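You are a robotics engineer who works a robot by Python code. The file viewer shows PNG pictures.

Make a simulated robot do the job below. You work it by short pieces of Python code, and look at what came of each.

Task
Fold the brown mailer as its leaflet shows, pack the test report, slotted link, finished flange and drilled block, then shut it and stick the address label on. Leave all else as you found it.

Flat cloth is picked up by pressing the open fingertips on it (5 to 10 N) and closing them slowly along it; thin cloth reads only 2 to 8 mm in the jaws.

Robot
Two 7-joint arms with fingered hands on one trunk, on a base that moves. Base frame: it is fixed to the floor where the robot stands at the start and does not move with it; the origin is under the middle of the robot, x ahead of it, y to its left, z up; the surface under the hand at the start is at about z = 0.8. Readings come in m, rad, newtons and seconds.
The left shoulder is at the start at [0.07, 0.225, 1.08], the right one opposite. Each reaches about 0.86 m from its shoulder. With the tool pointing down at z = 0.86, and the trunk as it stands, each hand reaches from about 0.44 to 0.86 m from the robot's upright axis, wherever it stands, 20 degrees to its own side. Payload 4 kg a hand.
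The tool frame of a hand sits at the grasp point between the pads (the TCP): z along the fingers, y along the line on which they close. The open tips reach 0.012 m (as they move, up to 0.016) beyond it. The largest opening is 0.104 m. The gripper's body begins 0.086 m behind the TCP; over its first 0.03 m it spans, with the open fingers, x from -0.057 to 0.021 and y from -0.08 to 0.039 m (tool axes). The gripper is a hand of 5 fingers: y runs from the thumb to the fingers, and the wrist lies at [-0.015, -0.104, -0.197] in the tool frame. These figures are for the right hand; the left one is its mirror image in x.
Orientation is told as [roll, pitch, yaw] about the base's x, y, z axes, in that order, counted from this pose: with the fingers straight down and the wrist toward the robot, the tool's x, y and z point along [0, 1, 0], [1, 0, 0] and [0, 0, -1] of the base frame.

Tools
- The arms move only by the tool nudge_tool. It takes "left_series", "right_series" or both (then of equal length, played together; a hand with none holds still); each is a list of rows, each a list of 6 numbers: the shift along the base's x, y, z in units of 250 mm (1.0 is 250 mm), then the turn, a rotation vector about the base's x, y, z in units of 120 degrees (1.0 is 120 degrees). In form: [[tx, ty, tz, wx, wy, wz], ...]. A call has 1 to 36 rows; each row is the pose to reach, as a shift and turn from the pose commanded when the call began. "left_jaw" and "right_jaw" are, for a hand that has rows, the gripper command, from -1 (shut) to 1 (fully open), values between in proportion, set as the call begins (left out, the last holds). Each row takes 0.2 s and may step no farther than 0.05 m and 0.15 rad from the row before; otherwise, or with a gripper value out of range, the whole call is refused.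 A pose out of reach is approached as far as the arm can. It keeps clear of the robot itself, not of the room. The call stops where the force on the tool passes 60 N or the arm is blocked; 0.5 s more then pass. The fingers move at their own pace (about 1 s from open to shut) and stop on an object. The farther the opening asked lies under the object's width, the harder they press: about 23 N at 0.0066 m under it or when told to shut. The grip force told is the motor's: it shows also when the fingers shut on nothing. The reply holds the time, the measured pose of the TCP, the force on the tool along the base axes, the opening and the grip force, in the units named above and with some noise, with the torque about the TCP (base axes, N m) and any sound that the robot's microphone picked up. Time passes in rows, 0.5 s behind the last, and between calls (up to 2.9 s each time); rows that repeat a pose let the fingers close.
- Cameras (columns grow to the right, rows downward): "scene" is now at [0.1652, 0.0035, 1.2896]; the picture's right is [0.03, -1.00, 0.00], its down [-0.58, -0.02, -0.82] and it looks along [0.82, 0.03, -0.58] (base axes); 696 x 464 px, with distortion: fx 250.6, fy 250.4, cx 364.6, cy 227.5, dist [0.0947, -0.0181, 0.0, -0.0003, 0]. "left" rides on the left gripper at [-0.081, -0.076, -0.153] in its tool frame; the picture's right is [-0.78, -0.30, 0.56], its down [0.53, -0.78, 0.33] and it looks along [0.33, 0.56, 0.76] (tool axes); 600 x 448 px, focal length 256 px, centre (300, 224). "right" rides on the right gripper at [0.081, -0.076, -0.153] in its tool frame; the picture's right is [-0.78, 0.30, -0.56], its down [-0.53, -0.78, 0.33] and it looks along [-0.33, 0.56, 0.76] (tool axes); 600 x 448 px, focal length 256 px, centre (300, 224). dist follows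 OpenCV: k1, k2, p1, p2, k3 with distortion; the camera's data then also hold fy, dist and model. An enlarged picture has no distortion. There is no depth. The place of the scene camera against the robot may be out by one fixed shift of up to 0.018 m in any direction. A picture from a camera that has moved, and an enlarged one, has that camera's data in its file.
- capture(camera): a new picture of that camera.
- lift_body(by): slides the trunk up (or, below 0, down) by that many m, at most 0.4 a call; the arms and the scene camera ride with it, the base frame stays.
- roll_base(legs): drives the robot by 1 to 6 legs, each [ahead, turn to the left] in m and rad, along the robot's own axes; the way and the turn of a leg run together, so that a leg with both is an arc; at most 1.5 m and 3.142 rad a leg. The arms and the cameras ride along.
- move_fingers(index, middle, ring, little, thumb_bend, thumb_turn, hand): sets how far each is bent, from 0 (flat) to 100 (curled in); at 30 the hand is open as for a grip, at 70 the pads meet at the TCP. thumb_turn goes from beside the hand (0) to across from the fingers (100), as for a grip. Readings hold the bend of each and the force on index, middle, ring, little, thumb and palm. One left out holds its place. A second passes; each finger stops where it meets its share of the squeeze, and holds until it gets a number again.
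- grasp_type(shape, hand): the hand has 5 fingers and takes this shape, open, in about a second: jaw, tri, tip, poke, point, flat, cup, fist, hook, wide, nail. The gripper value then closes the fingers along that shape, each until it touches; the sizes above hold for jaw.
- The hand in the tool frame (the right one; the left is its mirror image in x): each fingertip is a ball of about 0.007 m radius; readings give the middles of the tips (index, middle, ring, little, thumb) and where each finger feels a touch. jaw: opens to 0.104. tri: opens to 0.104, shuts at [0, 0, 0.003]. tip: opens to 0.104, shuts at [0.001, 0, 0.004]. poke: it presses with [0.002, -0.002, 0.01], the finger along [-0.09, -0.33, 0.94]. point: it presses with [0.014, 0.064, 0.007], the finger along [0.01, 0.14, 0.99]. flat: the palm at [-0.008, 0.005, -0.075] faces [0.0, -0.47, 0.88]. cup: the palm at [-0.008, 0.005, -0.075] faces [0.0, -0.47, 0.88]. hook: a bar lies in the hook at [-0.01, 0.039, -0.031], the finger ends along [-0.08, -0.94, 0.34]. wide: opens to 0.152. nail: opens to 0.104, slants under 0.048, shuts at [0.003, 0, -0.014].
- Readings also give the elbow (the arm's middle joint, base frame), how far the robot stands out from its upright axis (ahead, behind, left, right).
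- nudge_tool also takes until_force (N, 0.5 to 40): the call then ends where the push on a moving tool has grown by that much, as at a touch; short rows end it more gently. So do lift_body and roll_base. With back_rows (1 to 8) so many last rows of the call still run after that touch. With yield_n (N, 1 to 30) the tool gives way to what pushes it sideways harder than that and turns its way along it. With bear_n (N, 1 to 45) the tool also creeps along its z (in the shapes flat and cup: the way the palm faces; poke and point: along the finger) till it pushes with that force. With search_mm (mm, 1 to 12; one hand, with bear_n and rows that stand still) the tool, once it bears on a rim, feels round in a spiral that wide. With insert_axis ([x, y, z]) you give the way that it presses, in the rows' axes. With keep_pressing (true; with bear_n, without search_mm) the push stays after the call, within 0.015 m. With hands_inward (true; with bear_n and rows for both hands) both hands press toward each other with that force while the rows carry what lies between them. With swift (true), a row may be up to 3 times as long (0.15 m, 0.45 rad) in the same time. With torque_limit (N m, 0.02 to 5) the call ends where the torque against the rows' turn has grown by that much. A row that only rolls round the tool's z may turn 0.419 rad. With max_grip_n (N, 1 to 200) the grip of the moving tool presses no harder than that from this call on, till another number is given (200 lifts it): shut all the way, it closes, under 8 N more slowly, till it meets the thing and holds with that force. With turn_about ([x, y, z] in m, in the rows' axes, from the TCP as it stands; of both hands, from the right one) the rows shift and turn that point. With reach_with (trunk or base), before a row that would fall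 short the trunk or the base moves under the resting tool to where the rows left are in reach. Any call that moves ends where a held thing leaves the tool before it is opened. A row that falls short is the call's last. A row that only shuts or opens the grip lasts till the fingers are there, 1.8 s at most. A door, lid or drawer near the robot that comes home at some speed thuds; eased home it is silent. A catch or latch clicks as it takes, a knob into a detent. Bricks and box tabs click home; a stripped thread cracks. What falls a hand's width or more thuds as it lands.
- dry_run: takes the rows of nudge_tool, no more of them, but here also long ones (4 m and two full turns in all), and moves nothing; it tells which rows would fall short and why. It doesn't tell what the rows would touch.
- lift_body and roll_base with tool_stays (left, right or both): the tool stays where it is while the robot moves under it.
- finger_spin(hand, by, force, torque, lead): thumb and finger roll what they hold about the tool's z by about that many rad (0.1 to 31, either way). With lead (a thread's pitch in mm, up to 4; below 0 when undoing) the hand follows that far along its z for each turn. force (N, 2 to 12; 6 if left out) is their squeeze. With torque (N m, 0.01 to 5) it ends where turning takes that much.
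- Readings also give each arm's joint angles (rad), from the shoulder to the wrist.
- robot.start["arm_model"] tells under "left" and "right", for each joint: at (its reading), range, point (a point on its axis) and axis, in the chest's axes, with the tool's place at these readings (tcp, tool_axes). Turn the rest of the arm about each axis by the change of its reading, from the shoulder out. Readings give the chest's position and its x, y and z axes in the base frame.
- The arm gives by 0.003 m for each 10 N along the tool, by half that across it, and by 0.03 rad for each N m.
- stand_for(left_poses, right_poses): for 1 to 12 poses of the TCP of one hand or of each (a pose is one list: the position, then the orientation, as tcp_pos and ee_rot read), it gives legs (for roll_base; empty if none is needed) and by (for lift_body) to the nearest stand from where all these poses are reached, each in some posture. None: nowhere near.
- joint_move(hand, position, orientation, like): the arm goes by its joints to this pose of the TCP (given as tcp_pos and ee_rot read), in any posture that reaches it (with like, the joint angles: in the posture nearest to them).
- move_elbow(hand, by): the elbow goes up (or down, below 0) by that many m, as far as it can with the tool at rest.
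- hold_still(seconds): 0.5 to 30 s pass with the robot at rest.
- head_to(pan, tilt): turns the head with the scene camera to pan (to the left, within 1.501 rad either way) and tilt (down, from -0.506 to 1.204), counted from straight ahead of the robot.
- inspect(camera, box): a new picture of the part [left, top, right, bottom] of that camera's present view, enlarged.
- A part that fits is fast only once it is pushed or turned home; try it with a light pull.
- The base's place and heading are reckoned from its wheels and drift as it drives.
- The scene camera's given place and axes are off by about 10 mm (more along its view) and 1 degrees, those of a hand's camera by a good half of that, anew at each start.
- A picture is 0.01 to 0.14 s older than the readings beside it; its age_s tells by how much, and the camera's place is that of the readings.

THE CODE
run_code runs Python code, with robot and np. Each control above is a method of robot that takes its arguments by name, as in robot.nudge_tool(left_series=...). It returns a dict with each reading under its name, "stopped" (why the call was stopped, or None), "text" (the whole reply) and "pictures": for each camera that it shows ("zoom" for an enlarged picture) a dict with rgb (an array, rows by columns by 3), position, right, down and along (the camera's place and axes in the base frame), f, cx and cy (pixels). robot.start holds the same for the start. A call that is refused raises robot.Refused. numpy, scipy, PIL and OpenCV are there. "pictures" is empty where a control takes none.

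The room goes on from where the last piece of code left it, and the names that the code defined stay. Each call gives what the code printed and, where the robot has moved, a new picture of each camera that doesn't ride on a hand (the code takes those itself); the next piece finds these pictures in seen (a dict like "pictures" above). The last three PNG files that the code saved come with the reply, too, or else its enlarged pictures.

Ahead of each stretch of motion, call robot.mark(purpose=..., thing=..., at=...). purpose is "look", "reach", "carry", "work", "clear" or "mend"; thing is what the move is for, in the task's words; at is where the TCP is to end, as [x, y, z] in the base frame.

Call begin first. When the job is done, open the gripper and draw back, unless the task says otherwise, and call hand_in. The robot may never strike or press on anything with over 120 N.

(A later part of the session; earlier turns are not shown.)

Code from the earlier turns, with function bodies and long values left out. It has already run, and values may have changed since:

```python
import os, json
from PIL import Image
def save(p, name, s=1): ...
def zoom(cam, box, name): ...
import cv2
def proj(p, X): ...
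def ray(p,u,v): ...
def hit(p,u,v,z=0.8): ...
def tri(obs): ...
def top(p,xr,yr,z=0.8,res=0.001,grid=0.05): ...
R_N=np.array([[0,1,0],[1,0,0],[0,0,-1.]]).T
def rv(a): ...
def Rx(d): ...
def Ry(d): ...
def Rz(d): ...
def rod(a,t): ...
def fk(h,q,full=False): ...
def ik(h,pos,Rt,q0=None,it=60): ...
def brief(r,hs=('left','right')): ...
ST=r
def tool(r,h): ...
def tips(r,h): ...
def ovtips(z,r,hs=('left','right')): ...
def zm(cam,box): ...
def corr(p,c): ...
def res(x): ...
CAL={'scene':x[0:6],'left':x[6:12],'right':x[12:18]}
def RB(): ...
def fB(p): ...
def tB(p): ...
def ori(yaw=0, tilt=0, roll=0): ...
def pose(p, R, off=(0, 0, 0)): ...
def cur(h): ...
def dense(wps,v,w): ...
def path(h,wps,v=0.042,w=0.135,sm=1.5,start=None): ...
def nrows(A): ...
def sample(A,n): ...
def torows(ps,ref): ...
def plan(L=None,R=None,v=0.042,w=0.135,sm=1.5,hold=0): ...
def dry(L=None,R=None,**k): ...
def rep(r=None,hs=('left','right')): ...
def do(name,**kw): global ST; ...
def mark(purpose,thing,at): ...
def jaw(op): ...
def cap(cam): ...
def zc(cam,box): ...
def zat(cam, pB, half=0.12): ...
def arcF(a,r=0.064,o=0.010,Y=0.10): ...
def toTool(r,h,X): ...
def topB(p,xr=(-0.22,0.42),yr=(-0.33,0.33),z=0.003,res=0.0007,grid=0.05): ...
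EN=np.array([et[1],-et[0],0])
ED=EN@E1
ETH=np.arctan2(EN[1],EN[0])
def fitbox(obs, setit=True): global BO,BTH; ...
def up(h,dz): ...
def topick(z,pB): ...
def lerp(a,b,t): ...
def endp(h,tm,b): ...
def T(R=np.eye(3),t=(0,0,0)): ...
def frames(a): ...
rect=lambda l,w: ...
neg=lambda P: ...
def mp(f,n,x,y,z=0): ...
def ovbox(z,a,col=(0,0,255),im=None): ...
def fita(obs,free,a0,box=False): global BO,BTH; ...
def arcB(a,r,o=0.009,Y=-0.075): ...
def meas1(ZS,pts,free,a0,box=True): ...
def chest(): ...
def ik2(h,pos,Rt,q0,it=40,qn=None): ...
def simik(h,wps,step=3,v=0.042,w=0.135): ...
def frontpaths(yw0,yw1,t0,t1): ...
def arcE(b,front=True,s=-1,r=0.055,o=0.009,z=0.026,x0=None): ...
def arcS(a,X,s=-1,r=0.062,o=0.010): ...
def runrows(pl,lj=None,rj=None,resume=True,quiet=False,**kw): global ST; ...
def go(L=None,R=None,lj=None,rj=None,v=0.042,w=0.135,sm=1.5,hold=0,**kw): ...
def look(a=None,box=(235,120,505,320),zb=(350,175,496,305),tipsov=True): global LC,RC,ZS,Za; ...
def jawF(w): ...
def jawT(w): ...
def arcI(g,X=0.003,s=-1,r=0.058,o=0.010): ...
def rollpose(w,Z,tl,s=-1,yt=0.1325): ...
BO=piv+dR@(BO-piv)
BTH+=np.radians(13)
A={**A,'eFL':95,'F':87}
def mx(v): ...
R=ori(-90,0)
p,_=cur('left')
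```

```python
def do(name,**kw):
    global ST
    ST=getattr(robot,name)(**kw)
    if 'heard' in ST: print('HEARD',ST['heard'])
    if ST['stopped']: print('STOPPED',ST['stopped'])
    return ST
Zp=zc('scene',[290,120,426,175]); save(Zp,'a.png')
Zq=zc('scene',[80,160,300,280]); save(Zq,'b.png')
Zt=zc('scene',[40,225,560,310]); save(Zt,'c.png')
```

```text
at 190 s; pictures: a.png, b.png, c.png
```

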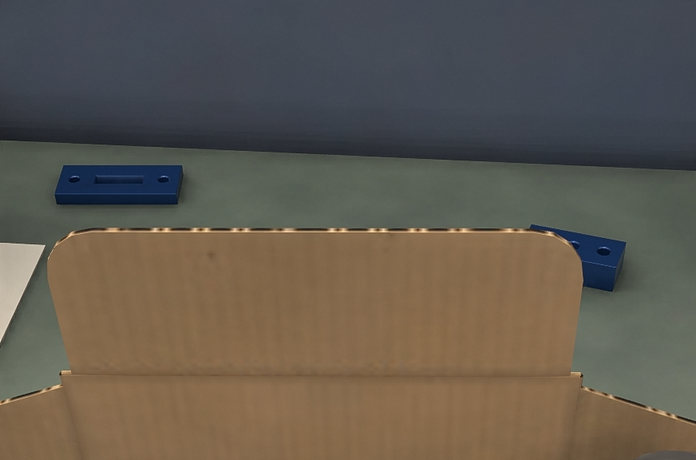

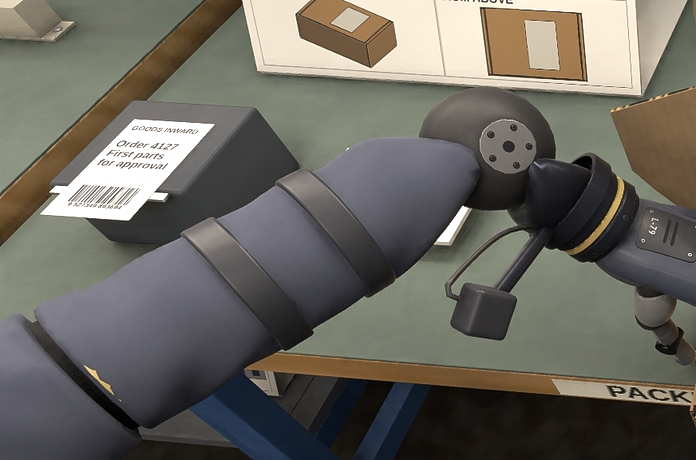

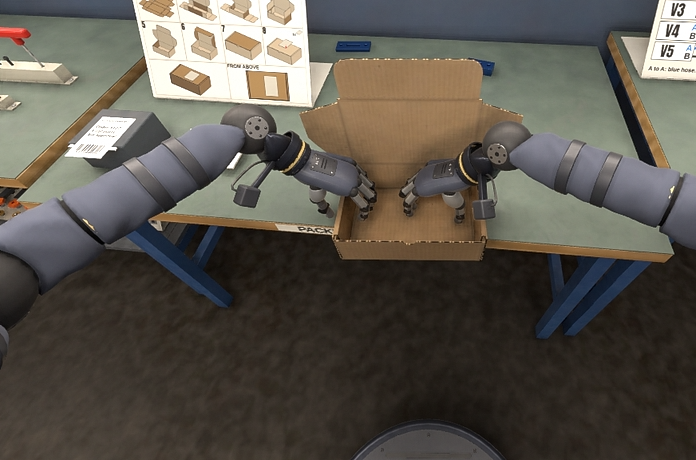

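```python
e1=hit(Zq,276,351,0.8); e2=hit(Zt,672,253,0.8); print(EN@e1-ED,EN@e2-ED)
ET=np.array([-EN[1],EN[0],0]); V0=ET@BO
def tT(p): p=np.asarray(p,float); return np.array([EN@p-ED,ET@p-V0,p[2]-0.8])
def fT(q): return EN*(q[0]+ED)+ET*(q[1]+V0)+np.array([0,0,0.8+q[2]])
for n,(z,u,v,h) in {'link FL bottom':(Zp,55,204,0),'link FR bottom':(Zp,177,204,0),'link FLtop':(Zp,55,193,0.012),'link BL top':(Zp,63,166,0.012),'link BR top':(Zp,182,166,0.012),'block FR bottom':(Zp,612,290,0),'block FR top':(Zp,615,265,0.025),'block BR top':(Zp,627,242,0.025),'block BL top':(Zp,532,225,0.025),'wall':(Zp,300,151,0),'leaflet FR':(Zq,641,96,0),'leaflet FL':(Zq,258,73,0),'leaf foot BR':(Zp,45,246,0),'table R':(Zt,672,253,0),'disp FLb':(Zq,113,241,0),'disp BRb':(Zq,299,167,0)}.items():
    print(n,tT(hit(z,u,v,0.8+h)).round(3))
rb=np.array(ST['robot x, y, heading']); print('robot',tT([rb[0],rb[1],0.8]).round(3),np.degrees(rb[2]-ETH)); print('box',tT(BO).round(3),np.degrees(BTH-ETH))
Zf=zc('scene',[228,148,274,182]); save(Zf,'a.png')
```

```text
0.00042435045937994076 0.004624890724953867
link FL bottom [0.591 0.302 0.   ]
link FR bottom [0.599 0.201 0.   ]
link FLtop [0.588 0.299 0.012]
link BL top [0.629 0.303 0.012]
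link BR top [0.638 0.203 0.012]
block FR bottom [ 0.511 -0.155  0.   ]
block FR top [ 0.507 -0.154  0.025]
block BR top [ 0.538 -0.163  0.025]
block BL top [ 0.555 -0.091  0.025]
wall [0.691 0.111 0.   ]
leaflet FR [0.338 0.296 0.   ]
leaflet FL [0.338 0.719 0.   ]
leaf foot BR [0.53  0.294 0.   ]
table R [ 0.005 -0.47   0.   ]
disp FLb [0.099 0.71  0.   ]
disp BRb [0.205 0.595 0.   ]
robot [-0.499 -0.076  0.   ] 5.3203543790994345
box [0.026 0.    0.   ] 4.96528540430132
at 190 s; pictures: a.png
```

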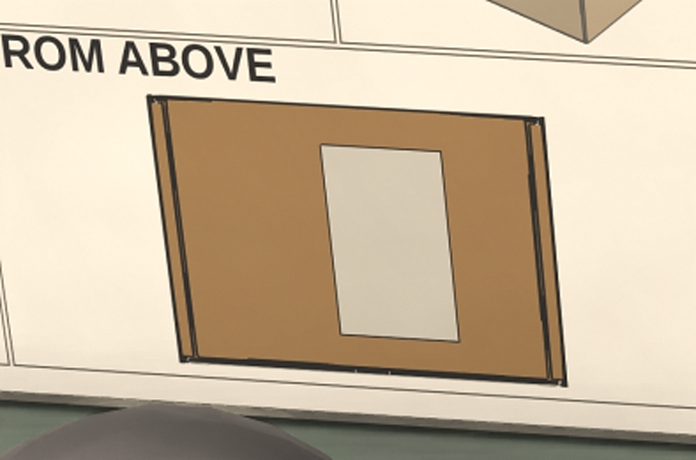

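```python
Hm=cv2.getPerspectiveTransform(np.float32([[147,95],[544,117],[567,386],[180,362]]),np.float32([[0.083,0.124],[0.083,-0.124],[-0.083,-0.124],[-0.083,0.124]]))
lab=cv2.perspectiveTransform(np.float32([[[320,144],[441,151],[459,342],[342,335],[356,372],[390,374]]]),Hm)[0]; print(lab.round(4),lab[:4].mean(0))
```

```text
[[ 0.059   0.018 ]
 [ 0.0589 -0.0577]
 [-0.0593 -0.0576]
 [-0.0594  0.017 ]
 [-0.0824  0.0106]
 [-0.0823 -0.0112]] [-0.00019877 -0.02006925]
at 190 s; pictures: none, as the robot has not moved
```

```python
p,R=cur('right'); Rq=ori(90,0); Fm=np.array([-0.003,0.043,0.004])
Rw=[(p+[0,0,0.05],R),pose([0.012,-0.03,0.112],ori(84,0),Fm),pose([0.012,-0.1215,0.112],Rq,Fm),pose([0.012,-0.1215,0.099],Rq,Fm)+(0.02,)]
mark('work','brown mailer',Rw[-1][0])
go(None,Rw,sm=1.0)
do('nudge_tool',right_series=[[0]*6]*7,bear_n=12); rep(hs=['right']); print(tB(tips(ST,'right')).round(4))
p,R=cur('right'); print([tB(p+R@np.array(t)).round(4) for t in ST['right_touch'] if t])
save(zat('left',[0,-0.115,0.04],0.11),'a.png')
```

```text
resume after: stopped in row 3 (right hand): the held thing left the tool; the commanded pose is now the measured one
t 193.0 stopped: None
  right B [ 0.0056 -0.1647  0.1022] yaw,tilt,roll [90.1 -0.1 -0.2] F [ 0.4 -1.   0. ] T [-0.04  0.03 -0.04] open 0.0732 grip 0.0 ff [0.0, 0.0, 0.1, 0.1, 0.1, 0.0] elb [-0.22 -0.47  0.3 ]
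   right joints allow a turn about the tool's z of : [3.491, -2.269]
HEARD click, click
t 194.6 stopped: None
  right B [ 0.0057 -0.1632  0.0919] yaw,tilt,roll [90.1  1.  -0.8] F [-0.9 -0.3 12.2] T [ 0.46 -0.05  0.07] open 0.0728 grip 0.1 ff [0.2, 10.9, 0.0, 0.0, 0.0, 0.0] elb [-0.22 -0.46  0.29]
   left_mean force : [0.1, 0.11, -0.05]
   right_mean force : [0.05, -0.22, 6.34]
   right_touch : [None, [-0.0067, 0.0442, 0.0123], None, None, None]
   right joints allow a turn about the tool's z of : [3.491, -2.269]
   heard : click, click
[[ 0.0002 -0.1191  0.089 ]
 [ 0.0169 -0.1191  0.0896]
 [ 0.0325 -0.1187  0.0927]
 [ 0.0478 -0.1178  0.107 ]
 [ 0.0059 -0.2077  0.0878]]
[array([ 0.0125, -0.1188,  0.0804])]
at 195 s; pictures: scene, a.png
```

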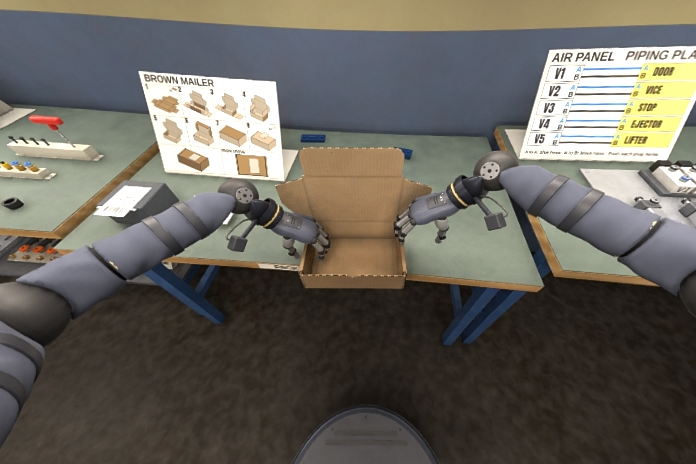

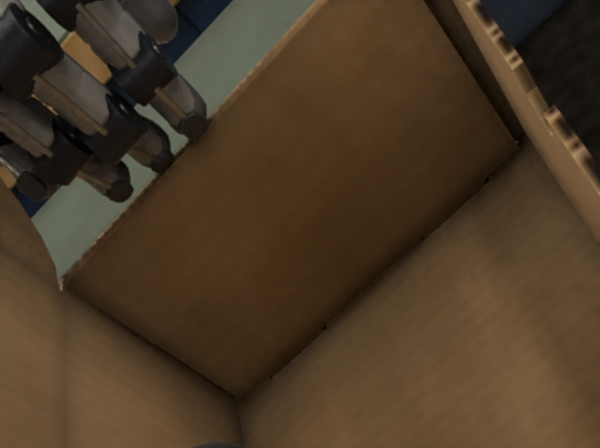

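```python
def oriT(yaw=0,tilt=0,roll=0): return rv([0,0,ETH])@Rz(yaw)@Rx(roll)@Ry(-tilt)@R_N
def poseT(p,R,off=(0,0,0)): return (fT(p)-R@np.asarray(off,float),R)
Rw=[up('right',0.03),poseT([-0.04,-0.30,0.17],oriT(50,0)),poseT([-0.06,-0.34,0.20],oriT(25,0))]
Lw=[pose([-0.005,0.1205,0.042],ori(-100,0))]
dry(Lw,Rw)
mark('reach','brown mailer',Lw[-1][0])
go(Lw,Rw)
go([cur('left')],None,lj=-1,max_grip_n=12)
p,R=cur('left'); d=EN*0.108+ET*0.015; dR=Rz(-2)
Lw=[(p+d,dR@R)]
dry(Lw,None)
mark('carry','brown mailer',Lw[-1][0])
go(Lw,None,v=0.018)
BO=np.r_[(p+d+dR@(BO-p))[:2],0.8]; BTH+=np.radians(-2)
A={**A,'sL':90,'mL':90,'iL':90,'eFL':90,'eBL':90}
look(A,box=(255,100,465,290),zb=(285,180,425,290))
```

```text
rows 12 every row is in reach
left fingertips at the last pose, as now bent (base frame): [[0.505, -0.282, 0.841], [0.521, -0.279, 0.841], [0.537, -0.278, 0.845], [0.554, -0.279, 0.857], [0.504, -0.222, 0.842]]
right fingertips at the last pose, as now bent (base frame): [[0.561, -0.685, 0.988], [0.571, -0.699, 0.989], [0.582, -0.711, 0.991], [0.592, -0.723, 1.006], [0.493, -0.743, 0.99]]
t 198.1 stopped: None
  left B [-0.0054  0.121   0.0435] yaw,tilt,roll [-99.7  -0.    0.1] F [ 0.2 -0.5 -0.6] T [0.   0.01 0.  ] open 0.044 grip 0.1 ff [0.0, 0.1, 0.0, 0.1, 0.0, 0.0] elb [-0.23  0.39  0.26]
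  right B [-0.115  -0.3331  0.1923] yaw,tilt,roll [19.9 -0.9  0.3] F [0.4 0.2 0.3] T [-0.04  0.01  0.03] open 0.073 grip 0.0 ff [0.0, 0.0, 0.0, 0.0, 0.1, 0.0] elb [-0.44 -0.59  0.4 ]
   left joints allow a turn about the tool's z of : [2.094, -2.618]
   right joints allow a turn about the tool's z of : [2.094, -3.665]
t 200.2 stopped: None
  left B [-0.0053  0.1209  0.0433] yaw,tilt,roll [-99.7  -0.    0.1] F [-0.5 -0.3  0.8] T [-0.02 -0.03 -0.01] open 0.005 grip 12.3 ff [7.2, 2.2, 1.5, 0.0, 10.7, 0.1] elb [-0.23  0.39  0.26]
   left_mean force : [0.17, -0.13, 0.13]
   left_touch : [[-0.0061, 0.0044, 0.0038], [0.011, 0.0007, 0.0029], [0.0269, -0.0022, 0.0003], None, [0.0016, -0.0073, 0.0028]]
   right_mean force : [0.04, -0.11, 0.06]
   left joints allow a turn about the tool's z of : [2.094, -2.618]
rows 5 every row is in reach
left fingertips at the last pose, as now bent (base frame): [[0.605, -0.224, 0.841], [0.622, -0.222, 0.842], [0.637, -0.217, 0.845], [0.653, -0.216, 0.857], [0.609, -0.204, 0.842]]
t 202.2 stopped: None
  left B [0.1047 0.1256 0.0441] yaw,tilt,roll [-101.8    0.2   -0.1] F [-0.9 -0.2  0.1] T [-0.02  0.03 -0.09] open 0.004 grip 12.2 ff [6.5, 2.0, 2.8, 0.0, 11.3, 0.0] elb [-0.16  0.28  0.29]
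   left_touch : [[-0.0061, 0.0033, 0.0039], [0.01, 0.001, 0.0035], [0.0267, -0.0009, -0.0003], None, [0.0006, -0.0081, 0.0027]]
   left joints allow a turn about the tool's z of : [0.175, -3.665]
at 202 s; pictures: scene, a.png, b.png, c.png
```

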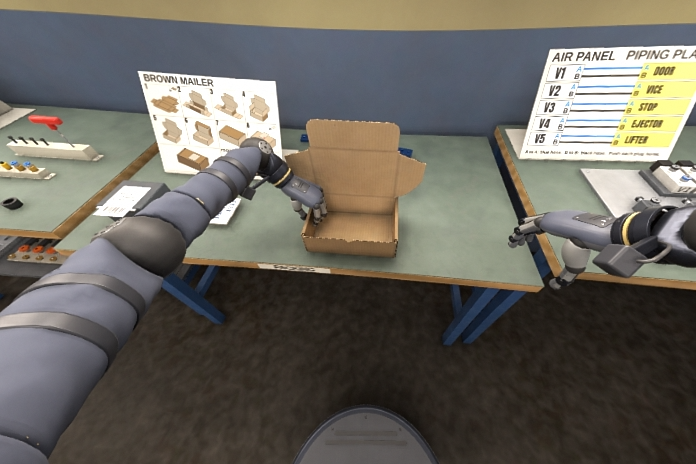

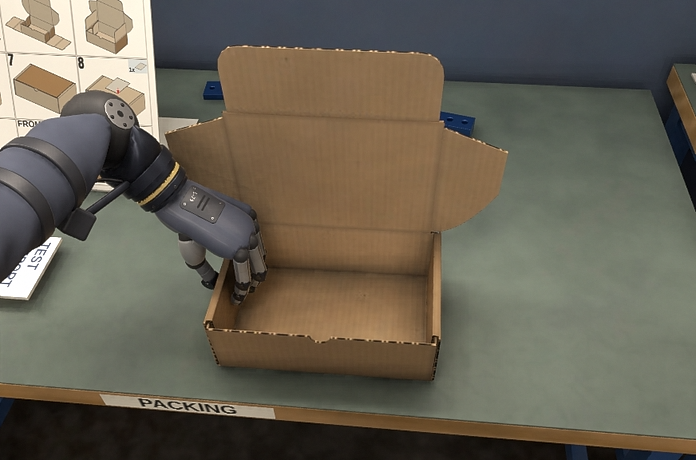

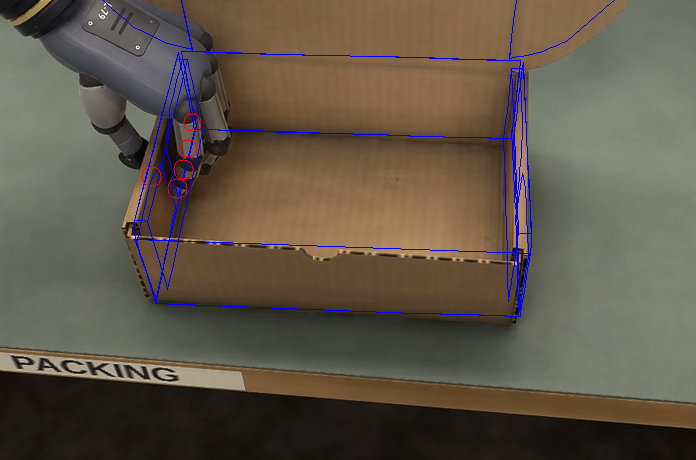

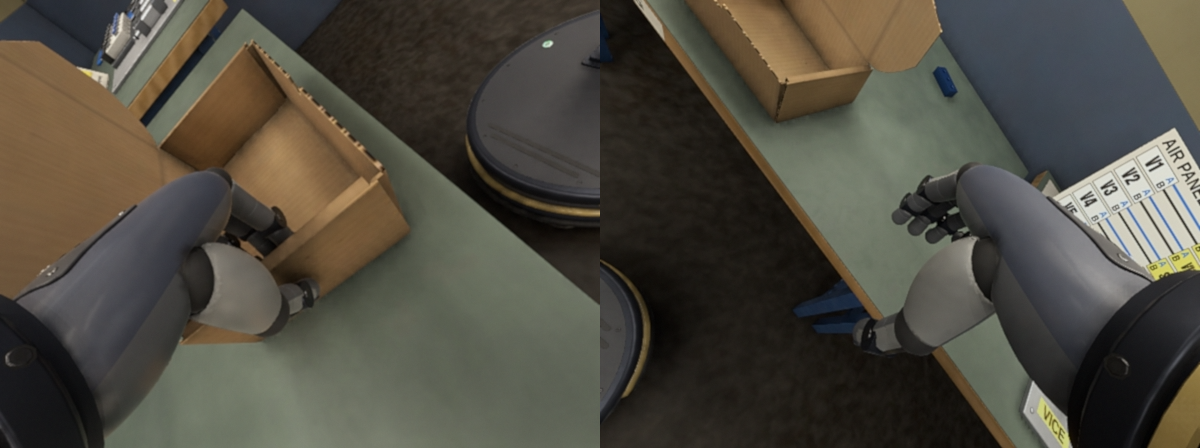

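```python
Sx=corr(seen['scene'],CAL['scene'])
for n,(u,v) in {'R leg foot':(448,343),'R leg2':(462,335),'L leg foot':(222,322)}.items(): print(n,tT(hit(Sx,u,v,0.0)).round(3))
p,R=cur('left')
Lw=[(p+[0,0,0.01],R,0.008),pose([-0.012,0.125,0.115],ori(-88,0)),poseT([0.05,0.30,0.125],oriT(-45,0)),poseT([0.025,0.445,0.115],oriT(0,0))]
dry(Lw,None)
mark('clear','brown mailer',Lw[1][0])
go(Lw,None,lj=jaw(0.045),max_grip_n=200)
mark('reach','test report',fT([0.155,0.46,0.115]))
do('roll_base',legs=[[0.13,0]]); print(ST['robot x, y, heading'],tT(cur('left')[0]))
do('grasp_type',shape='wide',hand='left')
Zr=zat('scene',tB(fT([0.155,0.465,0.02])),0.16); save(Zr,'a.png')
Zl=zat('left',tB(fT([0.155,0.465,0.02])),0.14); save(Zl,'b.png')
ZS=zc('scene',[245,100,475,330]); save(ZS,'c.png')
```

```text
R leg foot [ 0.087 -0.442 -0.8  ]
R leg2 [ 0.135 -0.518 -0.8  ]
L leg foot [ 0.084  0.754 -0.8  ]
rows 16 every row is in reach
left fingertips at the last pose, as now bent (base frame): [[0.466, 0.066, 0.912], [0.461, 0.083, 0.912], [0.455, 0.099, 0.916], [0.452, 0.114, 0.928], [0.444, 0.068, 0.913]]
t 205.9 stopped: None
  left B [-0.0847  0.4358  0.1159] yaw,tilt,roll [-3.  -0.2  0.2] F [-0.2  0.5 -0.3] T [-0.02  0.04 -0.01] open 0.0446 grip 0.0 ff [0.0, 0.0, 0.0, 0.0, 0.0, 0.0] elb [-0.5   0.48  0.35]
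   left joints allow a turn about the tool's z of : [1.571, -2.967]
[0.1716, -0.5083, 0.287] [0.15326835 0.45403703 0.1182    ]
at 208 s; pictures: scene, a.png, b.png, c.png
```

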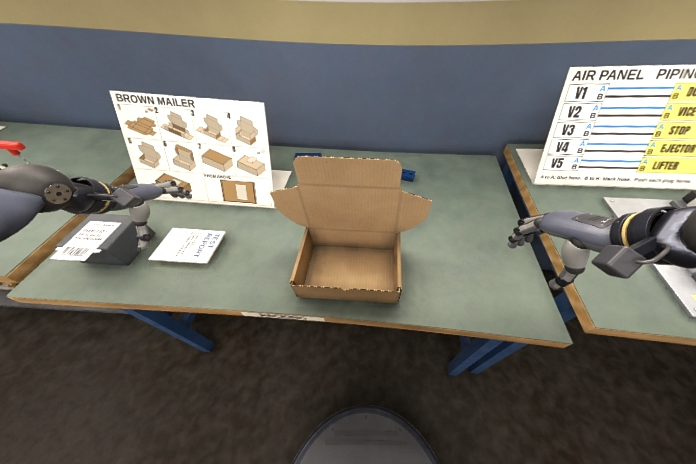

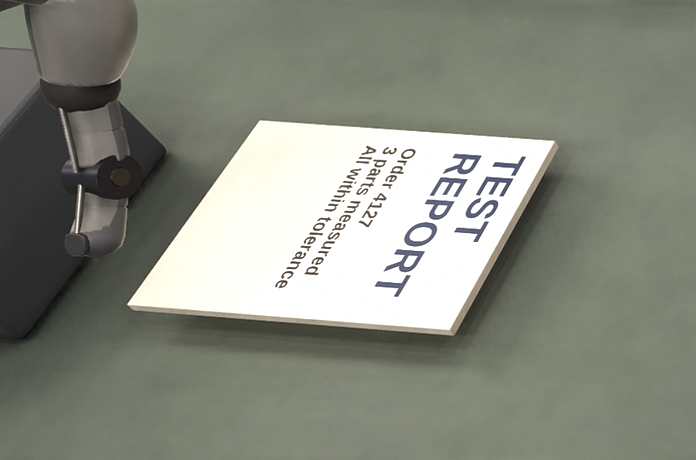

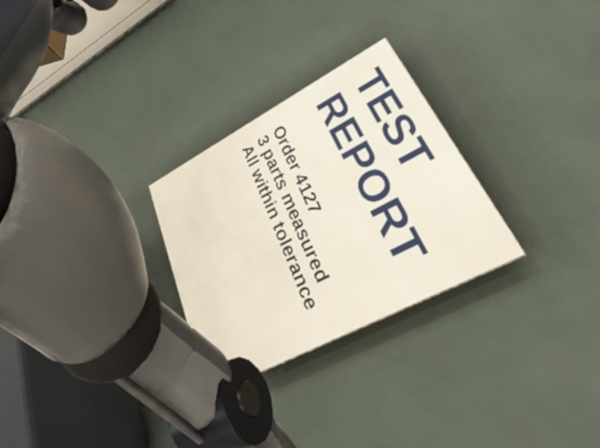

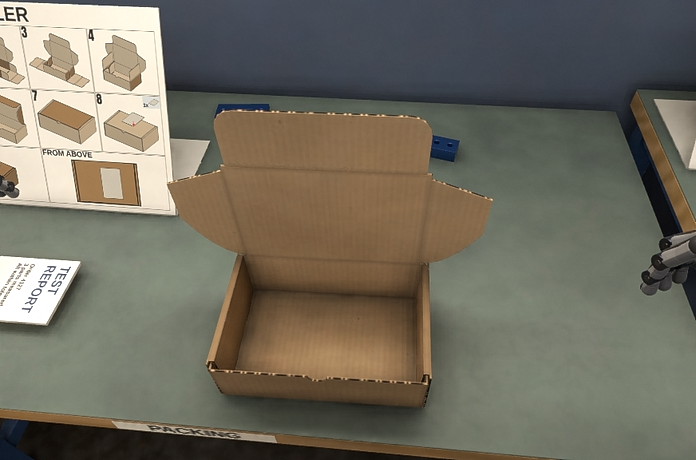

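```python
C={}
for n,a,b in [('BR',(556,141),(386,38)),('FR',(453,329),(525,254)),('BL',(261,120),(148,186))]:
    X,e=tri([(Zr,*a),(Zl,*b)]); C[n]=X; print(n,tT(X).round(4),np.round(e,4))
zr=np.mean([C[k][2] for k in C])
for z in (0.812,0.816,0.82,0.824):
    a=[hit(Zl,*p,z) for p in [(386,38),(525,254),(148,186)]]; b=[hit(Zr,*p,z) for p in [(556,141),(453,329),(261,120),(127,304)]]
    print(z,'left',np.linalg.norm(a[0]-a[1]).round(4),np.linalg.norm(a[0]-a[2]).round(4),tT((a[1]+a[2])/2).round(4),'scene',np.linalg.norm(b[0]-b[1]).round(4),np.linalg.norm(b[0]-b[2]).round(4),tT(np.mean(b,0)).round(4),np.degrees(np.arctan2(*(b[2]-b[0])[[1,0]])-ETH-np.pi/2).round(1),np.degrees(np.arctan2(*(a[2]-a[0])[[1,0]])-ETH-np.pi/2).round(1))
print('thick',(np.linalg.norm(C['FR']-Zr['position'])*6/Zr['f']/0.75).round(4))
RC=cap('right')
A=fita([(ZS,u,v,m) for u,v,m in [(493,199,('dR',0.0696,0.1244)),(167,181,('dL',0.0696,-0.1244)),(221,166,('lid',0.155,0.113)),(431,175,('lid',0.155,-0.113)),(209,370,('F',0.076,-0.121)),(429,382,('F',0.076,0.121)),(222,394,('base',-0.083,0.1235,-0.002)),(423,407,('base',-0.083,-0.1235,-0.002)),(251,290,('base',0.0795,0.115,0.001)),(415,298,('base',0.0795,-0.115,0.001))]],['B','F','lid'],A,box=True)
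print(tT(BO),np.degrees(BTH-ETH)); Image.fromarray(ovbox(ZS,A)).save('a.png')
```

```text
BR [0.2131 0.3892 0.0218] [0.0002 0.0002]
FR [0.1087 0.3887 0.0208] [0.0006 0.0006]
BL [0.2145 0.5399 0.0192] [0.0005 0.0005]
0.812 left 0.1089 0.1551 [0.1635 0.4672 0.012 ] scene 0.1064 0.1504 [0.1671 0.4716 0.012 ] 0.1 0.0
0.816 left 0.1072 0.1526 [0.1622 0.4657 0.016 ] scene 0.1057 0.1493 [0.1645 0.4679 0.016 ] 0.1 0.0
0.82 left 0.1055 0.1502 [0.161  0.4643 0.02  ] scene 0.1049 0.1483 [0.1619 0.4643 0.02  ] 0.1 0.0
0.824 left 0.1038 0.1477 [0.1597 0.4628 0.024 ] scene 0.1042 0.1473 [0.1593 0.4607 0.024 ] 0.1 0.0
thick 0.0041
{'B': 76.9, 'lid': 21.8, 'F': 85.7, 'eFR': 90, 'eBR': 90, 'dR': 3, 'sR': 90, 'mR': 90, 'iR': 90, 'eBL': 90, 'eFL': 90, 'sL': 90, 'mL': 90, 'iL': 90} res [-0.8 -1.1 -0.2  1.  -0.4  0.4  0.4 -0.3 -0.8 -0.6 -1.1  0.4 -0.4  2.   0.5  1.4  3.  -2.2  0.7 -1.9]
box moved [-0.0026  0.0039  0.    ] -1.34
edge X at Y=+-0.2: [-0.121, -0.1324]
[0.12668129 0.0182506  0.        ] 1.630150633914735
at 208 s; pictures: a.png
```

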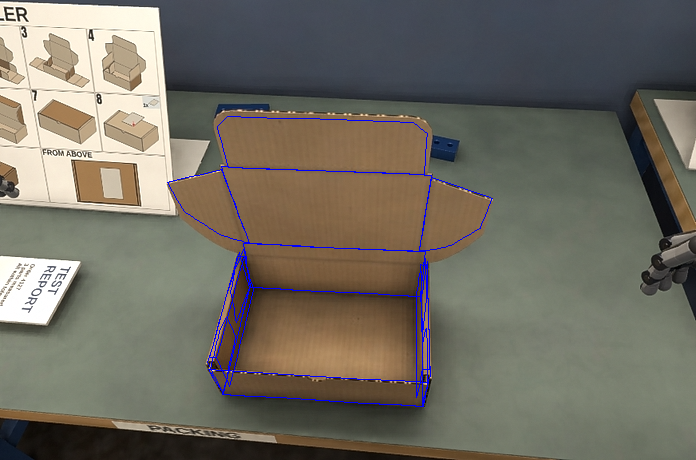

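```python
A={**A,'B':88,'lid':6}
Rr=oriT(0,0)
Lw=[poseT([0.161,0.460,0.06],Rr),poseT([0.161,0.460,0.019],Rr)+(0.02,)]
mark('reach','test report',Lw[-1][0])
go(Lw,None,lj=0.128/0.152*2-1); print(np.array([tT(t) for t in tips(ST,'left')]).round(4))
Zl=zc('left',[200,130,500,420]); Image.fromarray(ovtips(Zl,ST,['left'])).save('a.png')
go([cur('left')],None,lj=-1,max_grip_n=6); print(np.array([tT(t) for t in tips(ST,'left')]).round(4))
p,R=cur('left'); print([tT(p+R@np.array(t)).round(4) for t in ST.get('left_touch',[]) if t])
Zl=zc('left',[200,130,500,420]); Image.fromarray(ovtips(Zl,ST,['left'])).save('b.png')
save(zat('scene',tB(fT([0.155,0.465,0.04])),0.16),'c.png')
```

```text
t 209.7 stopped: None
  left B [0.0476 0.4434 0.0185] yaw,tilt,roll [-2.  -0.2  0.1] F [-1.   0.   0.4] T [ 0.01  0.05 -0.04] open 0.127 grip 0.1 ff [0.0, 0.0, 0.0, 0.0, 0.1, 0.1] elb [-0.35  0.46  0.31]
   left joints allow a turn about the tool's z of : [1.222, -2.618]
[[0.2317 0.4559 0.0229]
 [0.2321 0.4735 0.0217]
 [0.2343 0.4904 0.0254]
 [0.2303 0.5054 0.0453]
 [0.0926 0.463  0.0228]]
t 211.8 stopped: None
  left B [0.0475 0.4436 0.0189] yaw,tilt,roll [-1.9 -0.2  0.1] F [-1.1  0.6  1.7] T [ 0.    0.1  -0.02] open 0.1009 grip 5.9 ff [2.9, 1.5, 1.7, 0.1, 7.0, 0.0] elb [-0.35  0.46  0.31]
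   left_mean force : [0.17, 0.11, -0.1]
   left_touch : [[-0.0064, 0.0425, 0.0005], [0.0109, 0.0421, 0.0013], [0.0271, 0.0414, -0.0001], None, [-0.0012, -0.0623, -0.002]]
   right_mean force : [-0.15, 0.08, 0.01]
   left joints allow a turn about the tool's z of : [1.222, -2.618]
[[0.2075 0.4568 0.0148]
 [0.2088 0.4736 0.0152]
 [0.2086 0.4898 0.0183]
 [0.2016 0.5045 0.0312]
 [0.0924 0.4626 0.022 ]]
[array([0.2041, 0.4564, 0.0183]), array([0.2037, 0.4737, 0.0175]), array([0.2031, 0.4899, 0.0189]), array([0.0993, 0.4621, 0.0211])]
at 212 s; pictures: scene, a.png, b.png, c.png
```

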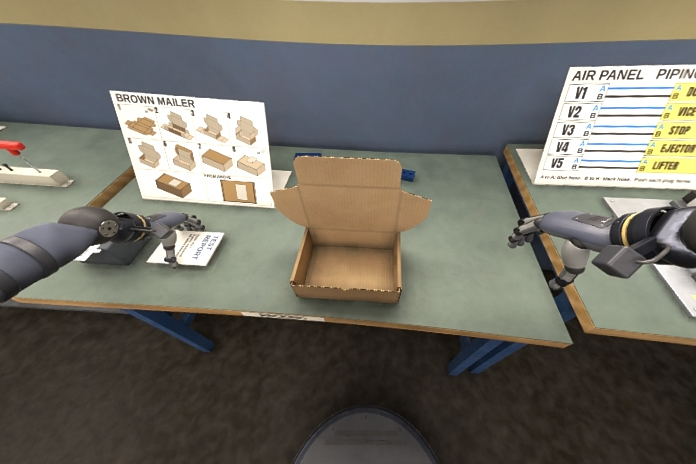

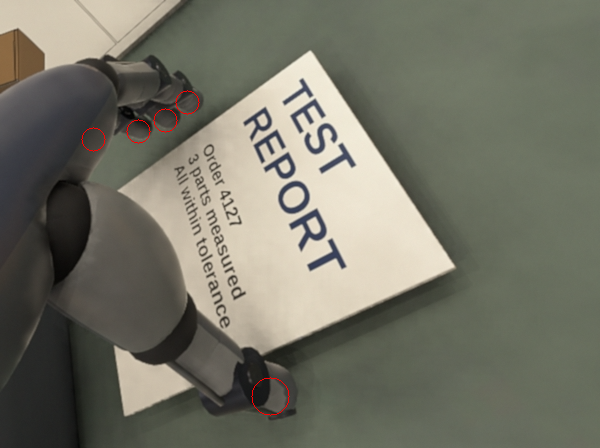

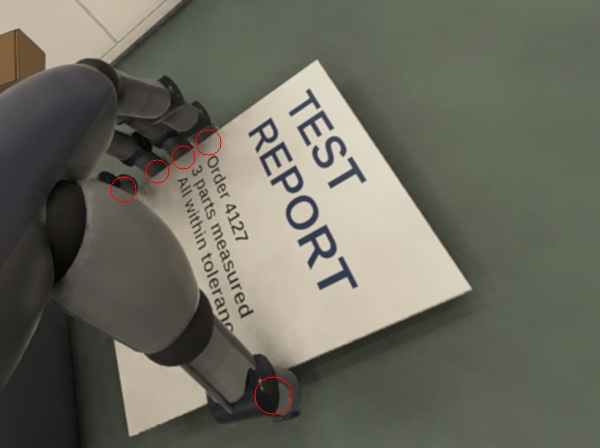

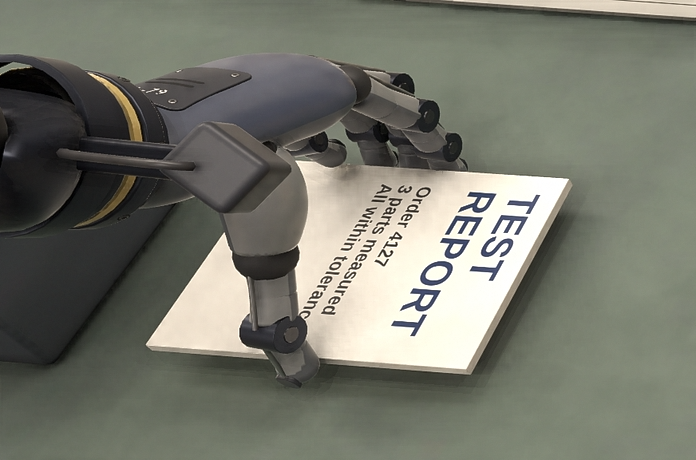

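```python
p,R=cur('left')
Lw=[(p+[0,0,0.02],R,0.012),(p+[0,0,0.085]-ET*0.05-EN*0.015,R),(p+[0,0,0.105]-ET*0.17-EN*0.04,R)]
mark('carry','test report',fB([0.004,0,0.016]))
go(Lw,None,v=0.035)
p,R=cur('left'); print([np.round(t,4) for t in ST.get('left_touch',[]) if t])
Zr=zat('scene',tB(fT([0.155,0.42,0.04])),0.2); save(Zr,'a.png')
RC=cap('right'); LC=cap('left')
Image.fromarray(np.hstack([ovbox(LC,A),ovbox(RC,A)])).save('b.png')
```

```text
resume after: stopped in row 4 (left hand): the held thing left the tool; the commanded pose is now the measured one
t 215.3 stopped: None
  left B [0.0029 0.2741 0.1258] yaw,tilt,roll [-1.9 -0.1  0.1] F [-0.1 -0.7  0.6] T [ 0.01 -0.    0.03] open 0.0071 grip 0.1 ff [0.1, 0.0, 0.0, 0.0, 0.0, 0.1] elb [-0.36  0.47  0.33]
   left joints allow a turn about the tool's z of : [3.491, -2.269]
[]
at 215 s; pictures: scene, a.png, b.png
```

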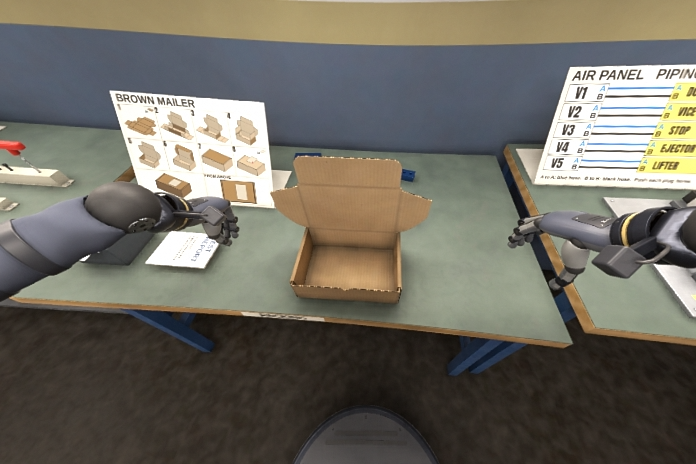

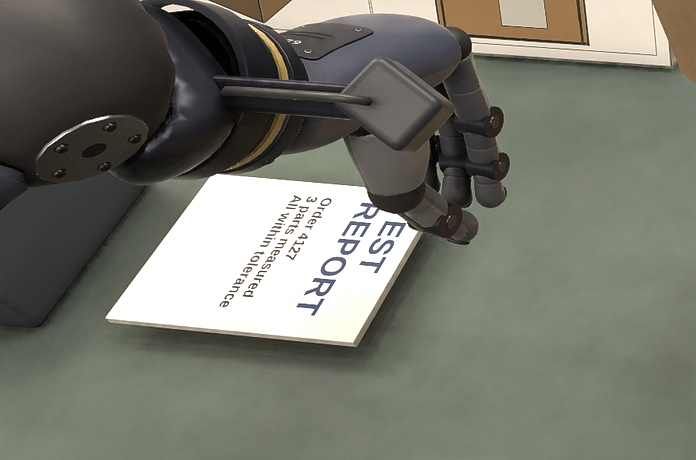

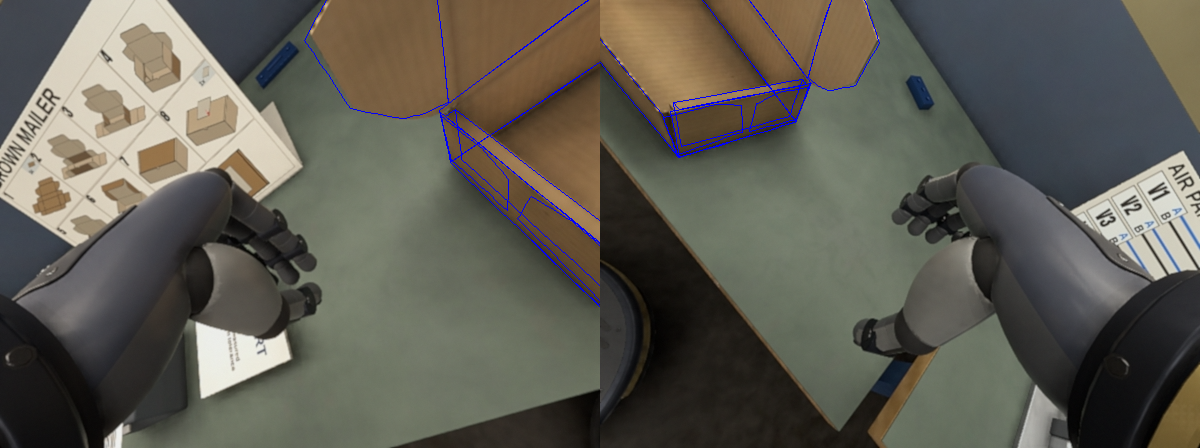

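```python
Zr=zat('scene',tB(fT([0.15,0.465,0.02])),0.13); save(Zr,'a.png')
Zl=zc('left',[170,300,330,420]); save(Zl,'b.png')
```

```text
at 215 s; pictures: a.png, b.png
```

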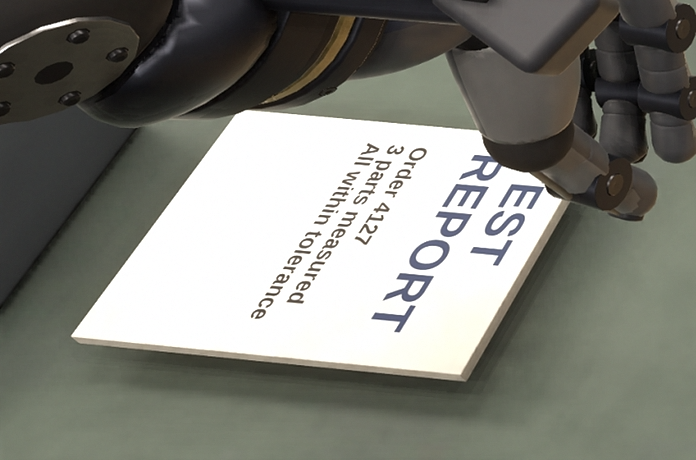

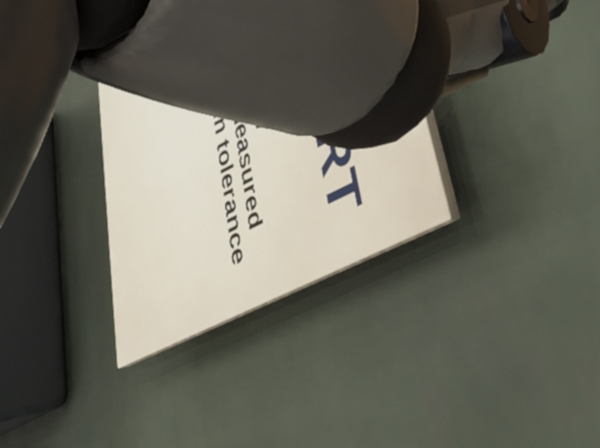

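```python
for a,b in [((463,376),(453,216)),((70,336),(118,367))]:
    X,e=tri([(Zr,*a),(Zl,*b)]); print(tT(X).round(4),np.round(e,4))
FR,FL,BL=[tT(hit(Zr,*p,0.8207)) for p in [(463,376),(70,336),(238,111)]]
cen=(FR+BL)/2; ang=np.degrees(np.arctan2(-(FL-FR)[0],(FL-FR)[1])); print(FR,FL,BL,cen,ang)
Rr=oriT(ang,0); Rg=Rz(ang)
# TCP so that the finger pads (y=0.0665-0.006) stand 3 mm behind the back edge
tc=cen+Rg@np.array([0.0525+0.003-0.0605,-0.004,0])
Lw=[poseT([tc[0]-0.005,tc[1]-0.04,0.085],Rr),poseT([tc[0],tc[1],0.055],Rr),poseT([tc[0],tc[1],0.0145],Rr)+(0.018,)]
mark('mend','test report',Lw[-1][0])
go(Lw,None,lj=0.121/0.152*2-1,sm=1.0); print(np.array([tT(t) for t in tips(ST,'left')]).round(4),ST['left_bend'])
Zl=zc('left',[200,130,500,420]); Image.fromarray(ovtips(Zl,ST,['left'])).save('a.png')
```

```text
[0.0933 0.3876 0.0218] [0.0003 0.0003]
[0.0955 0.5359 0.0221] [0.0006 0.0006]
[0.09387613 0.38875805 0.0207    ] [0.09679542 0.53821402 0.0207    ] [0.20120397 0.53687862 0.0207    ] [0.14754005 0.46281834 0.0207    ] -1.1190029186239523
t 217.5 stopped: None
  left B [0.0286 0.4379 0.0127] yaw,tilt,roll [-2.6 -0.   0.3] F [ 0.5  0.4 -0.7] T [0.01 0.02 0.  ] open 0.1194 grip 0.1 ff [0.0, 0.0, 0.1, 0.0, 0.0, 0.1] elb [-0.36  0.47  0.32]
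   left joints allow a turn about the tool's z of : [0.0, -2.793]
[[0.2097 0.4497 0.0142]
 [0.21   0.4662 0.0136]
 [0.211  0.4839 0.0179]
 [0.2063 0.4983 0.0366]
 [0.0745 0.4576 0.0163]] [26.0, 26.0, 24.0, 22.0, 5.0, 98.0]
at 217 s; pictures: scene, a.png
```

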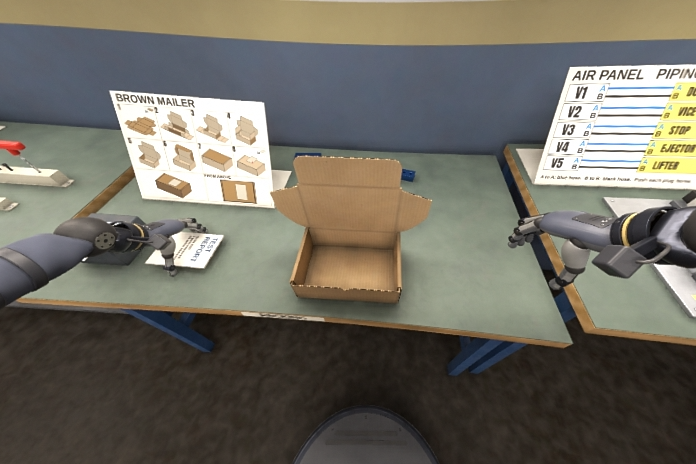

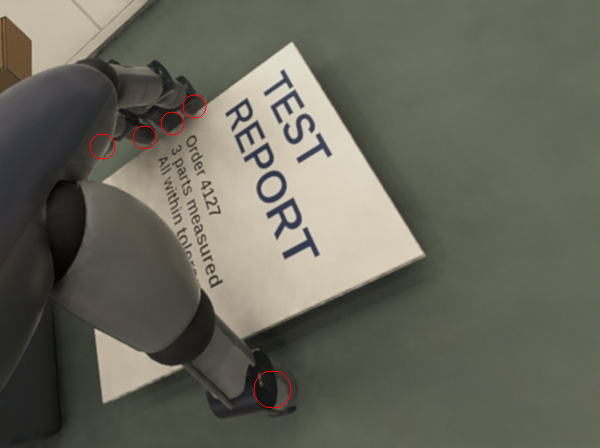

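```python
do('move_fingers',thumb_bend=52,hand='left'); rep(hs=['left']); print(np.array([tT(t) for t in tips(ST,'left')]).round(4),ST['left_bend'])
p,R=cur('left'); print([tT(p+R@np.array(t)).round(4) for t in ST.get('left_touch',[]) if t])
save(zat('scene',tB(fT([0.15,0.465,0.04])),0.14),'a.png')
mark('carry','test report',fB([0.004,0,0.016]))
go([(p+[0,0,0.018],R)],None,v=0.008,resume=False); print(ST['left_fingertips'])
save(zat('scene',tB(fT([0.15,0.465,0.04])),0.14),'b.png')
Zl=zc('left',[200,130,500,420]); Image.fromarray(ovtips(Zl,ST,['left'])).save('c.png')
```

```text
t 218.7 stopped: None
  left B [0.0285 0.4378 0.0129] yaw,tilt,roll [-2.6 -0.   0.3] F [-0.4 -0.3  0. ] T [0.   0.02 0.  ] open 0.1072 grip 0.6 ff [0.2, 0.0, 0.0, 0.0, 0.3, 0.0] elb [-0.36  0.47  0.32]
   left_mean force : [-0.15, -0.15, 0.02]
   left_touch : [None, None, None, None, [-0.0021, -0.0457, -0.0086]]
   right_mean force : [-0.34, -0.27, -0.01]
[[0.2096 0.4496 0.0144]
 [0.2099 0.4661 0.0138]
 [0.2109 0.4838 0.0181]
 [0.2062 0.4983 0.0368]
 [0.0871 0.4551 0.0096]] [26.0, 26.0, 24.0, 22.0, 33.0, 97.0]
[array([0.097 , 0.4553, 0.0215])]
t 220.0 stopped: None
  left B [0.0278 0.4407 0.0304] yaw,tilt,roll [-2.6 -0.   0.2] F [0.2 0.1 0.6] T [0.02 0.01 0.  ] open 0.1062 grip 0.0 ff [0.0, 0.1, 0.0, 0.0, 0.1, 0.0] elb [-0.37  0.47  0.32]
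   left joints allow a turn about the tool's z of : [1.396, -2.793]
[[-0.0059, 0.067, -0.0015], [0.0106, 0.067, -0.0008], [0.0283, 0.0677, -0.0051], [0.0428, 0.0628, -0.0237], [-0.0012, -0.0532, 0.0031]]
at 220 s; pictures: scene, a.png, b.png, c.png
```

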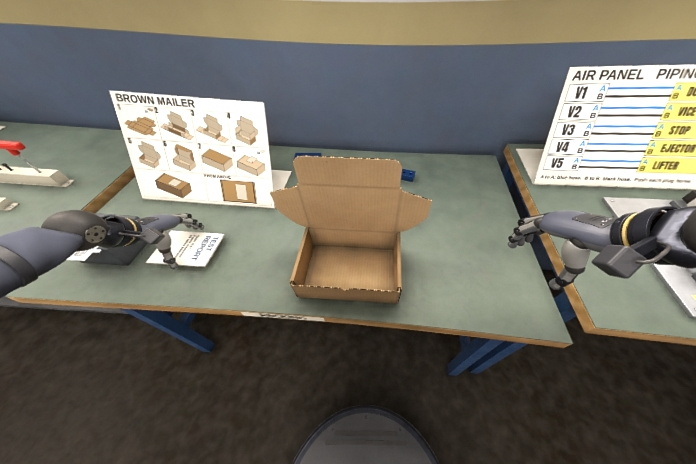

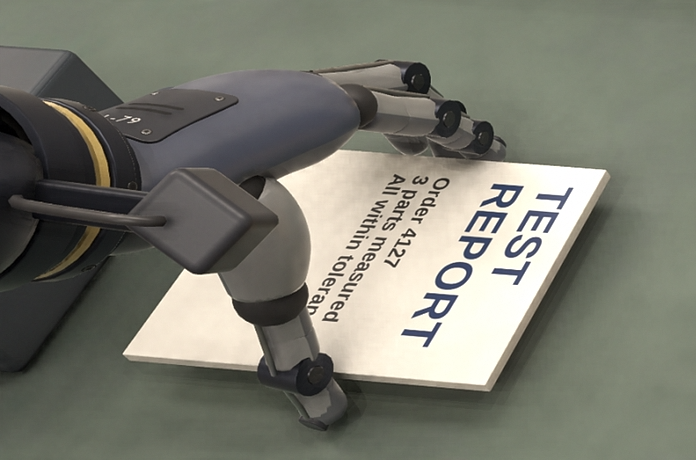

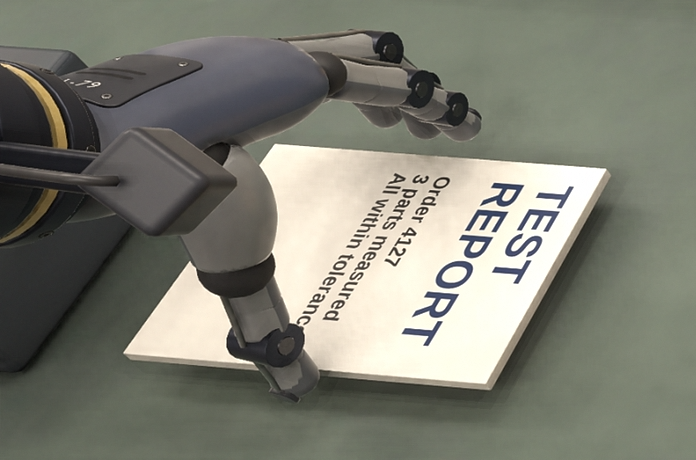

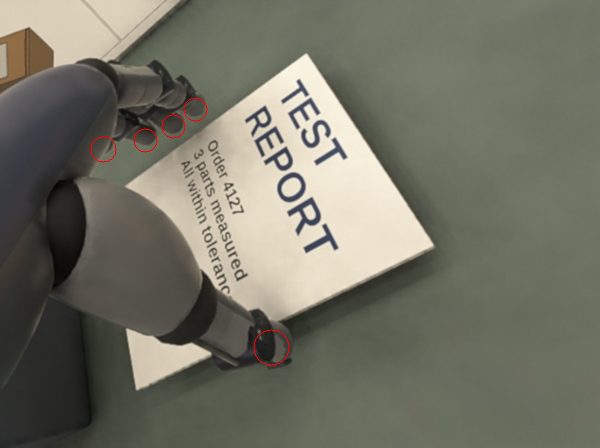

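```python
Lw=[pose([0.0285,0.4378,0.0135],cur('left')[1])]
mark('mend','test report',Lw[-1][0])
go(Lw,None,v=0.01,resume=False)
do('move_fingers',index=40,middle=40,ring=38,thumb_bend=52,hand='left'); rep(hs=['left']); print(np.array([tT(t) for t in tips(ST,'left')]).round(4),ST['left_bend'],ST['left_fingertips'])
p,R=cur('left'); print([tT(p+R@np.array(t)).round(4) for t in ST.get('left_touch',[]) if t])
save(zat('scene',tB(fT([0.15,0.465,0.04])),0.14),'a.png')
```

```text
t 221.2 stopped: None
  left B [0.0295 0.4377 0.0132] yaw,tilt,roll [-2.6 -0.1  0.3] F [-0.9 -0.1  0.9] T [-0.01  0.03  0.02] open 0.108 grip 1.1 ff [1.0, 0.0, 0.0, 0.0, 1.0, 0.0] elb [-0.37  0.47  0.32]
   left_touch : [[-0.0092, 0.0556, -0.024], None, None, None, [-0.002, -0.047, -0.0027]]
   left joints allow a turn about the tool's z of : [0.0, -2.793]
t 222.1 stopped: None
  left B [0.0294 0.4376 0.0133] yaw,tilt,roll [-2.6 -0.   0.3] F [ 0.9  0.4 -0.2] T [ 0.01  0.03 -0.03] open 0.108 grip 1.4 ff [0.7, 0.9, 0.3, 0.1, 1.2, 0.0] elb [-0.37  0.47  0.32]
   left_mean force : [0.07, -0.02, 0.43]
   left_touch : [[-0.0089, 0.0527, -0.0234], [0.0116, 0.0539, 0.0002], None, None, [-0.0016, -0.0497, -0.0033]]
   right_mean force : [-0.13, 0.35, 0.05]
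[[0.2087 0.449  0.0141]
 [0.204  0.4664 0.012 ]
 [0.2042 0.4838 0.0154]
 [0.2086 0.4982 0.0373]
 [0.0863 0.4554 0.0114]] [27.0, 30.0, 30.0, 20.0, 35.0, 96.0] [[-0.0064, 0.0652, -0.0008], [0.011, 0.0602, 0.0014], [0.0284, 0.0601, -0.002], [0.043, 0.0642, -0.0238], [-0.0021, -0.0573, 0.0019]]
[array([0.1962, 0.4466, 0.0367]), array([0.1978, 0.4672, 0.0132]), array([0.0939, 0.4557, 0.0166])]
at 222 s; pictures: scene, a.png
```

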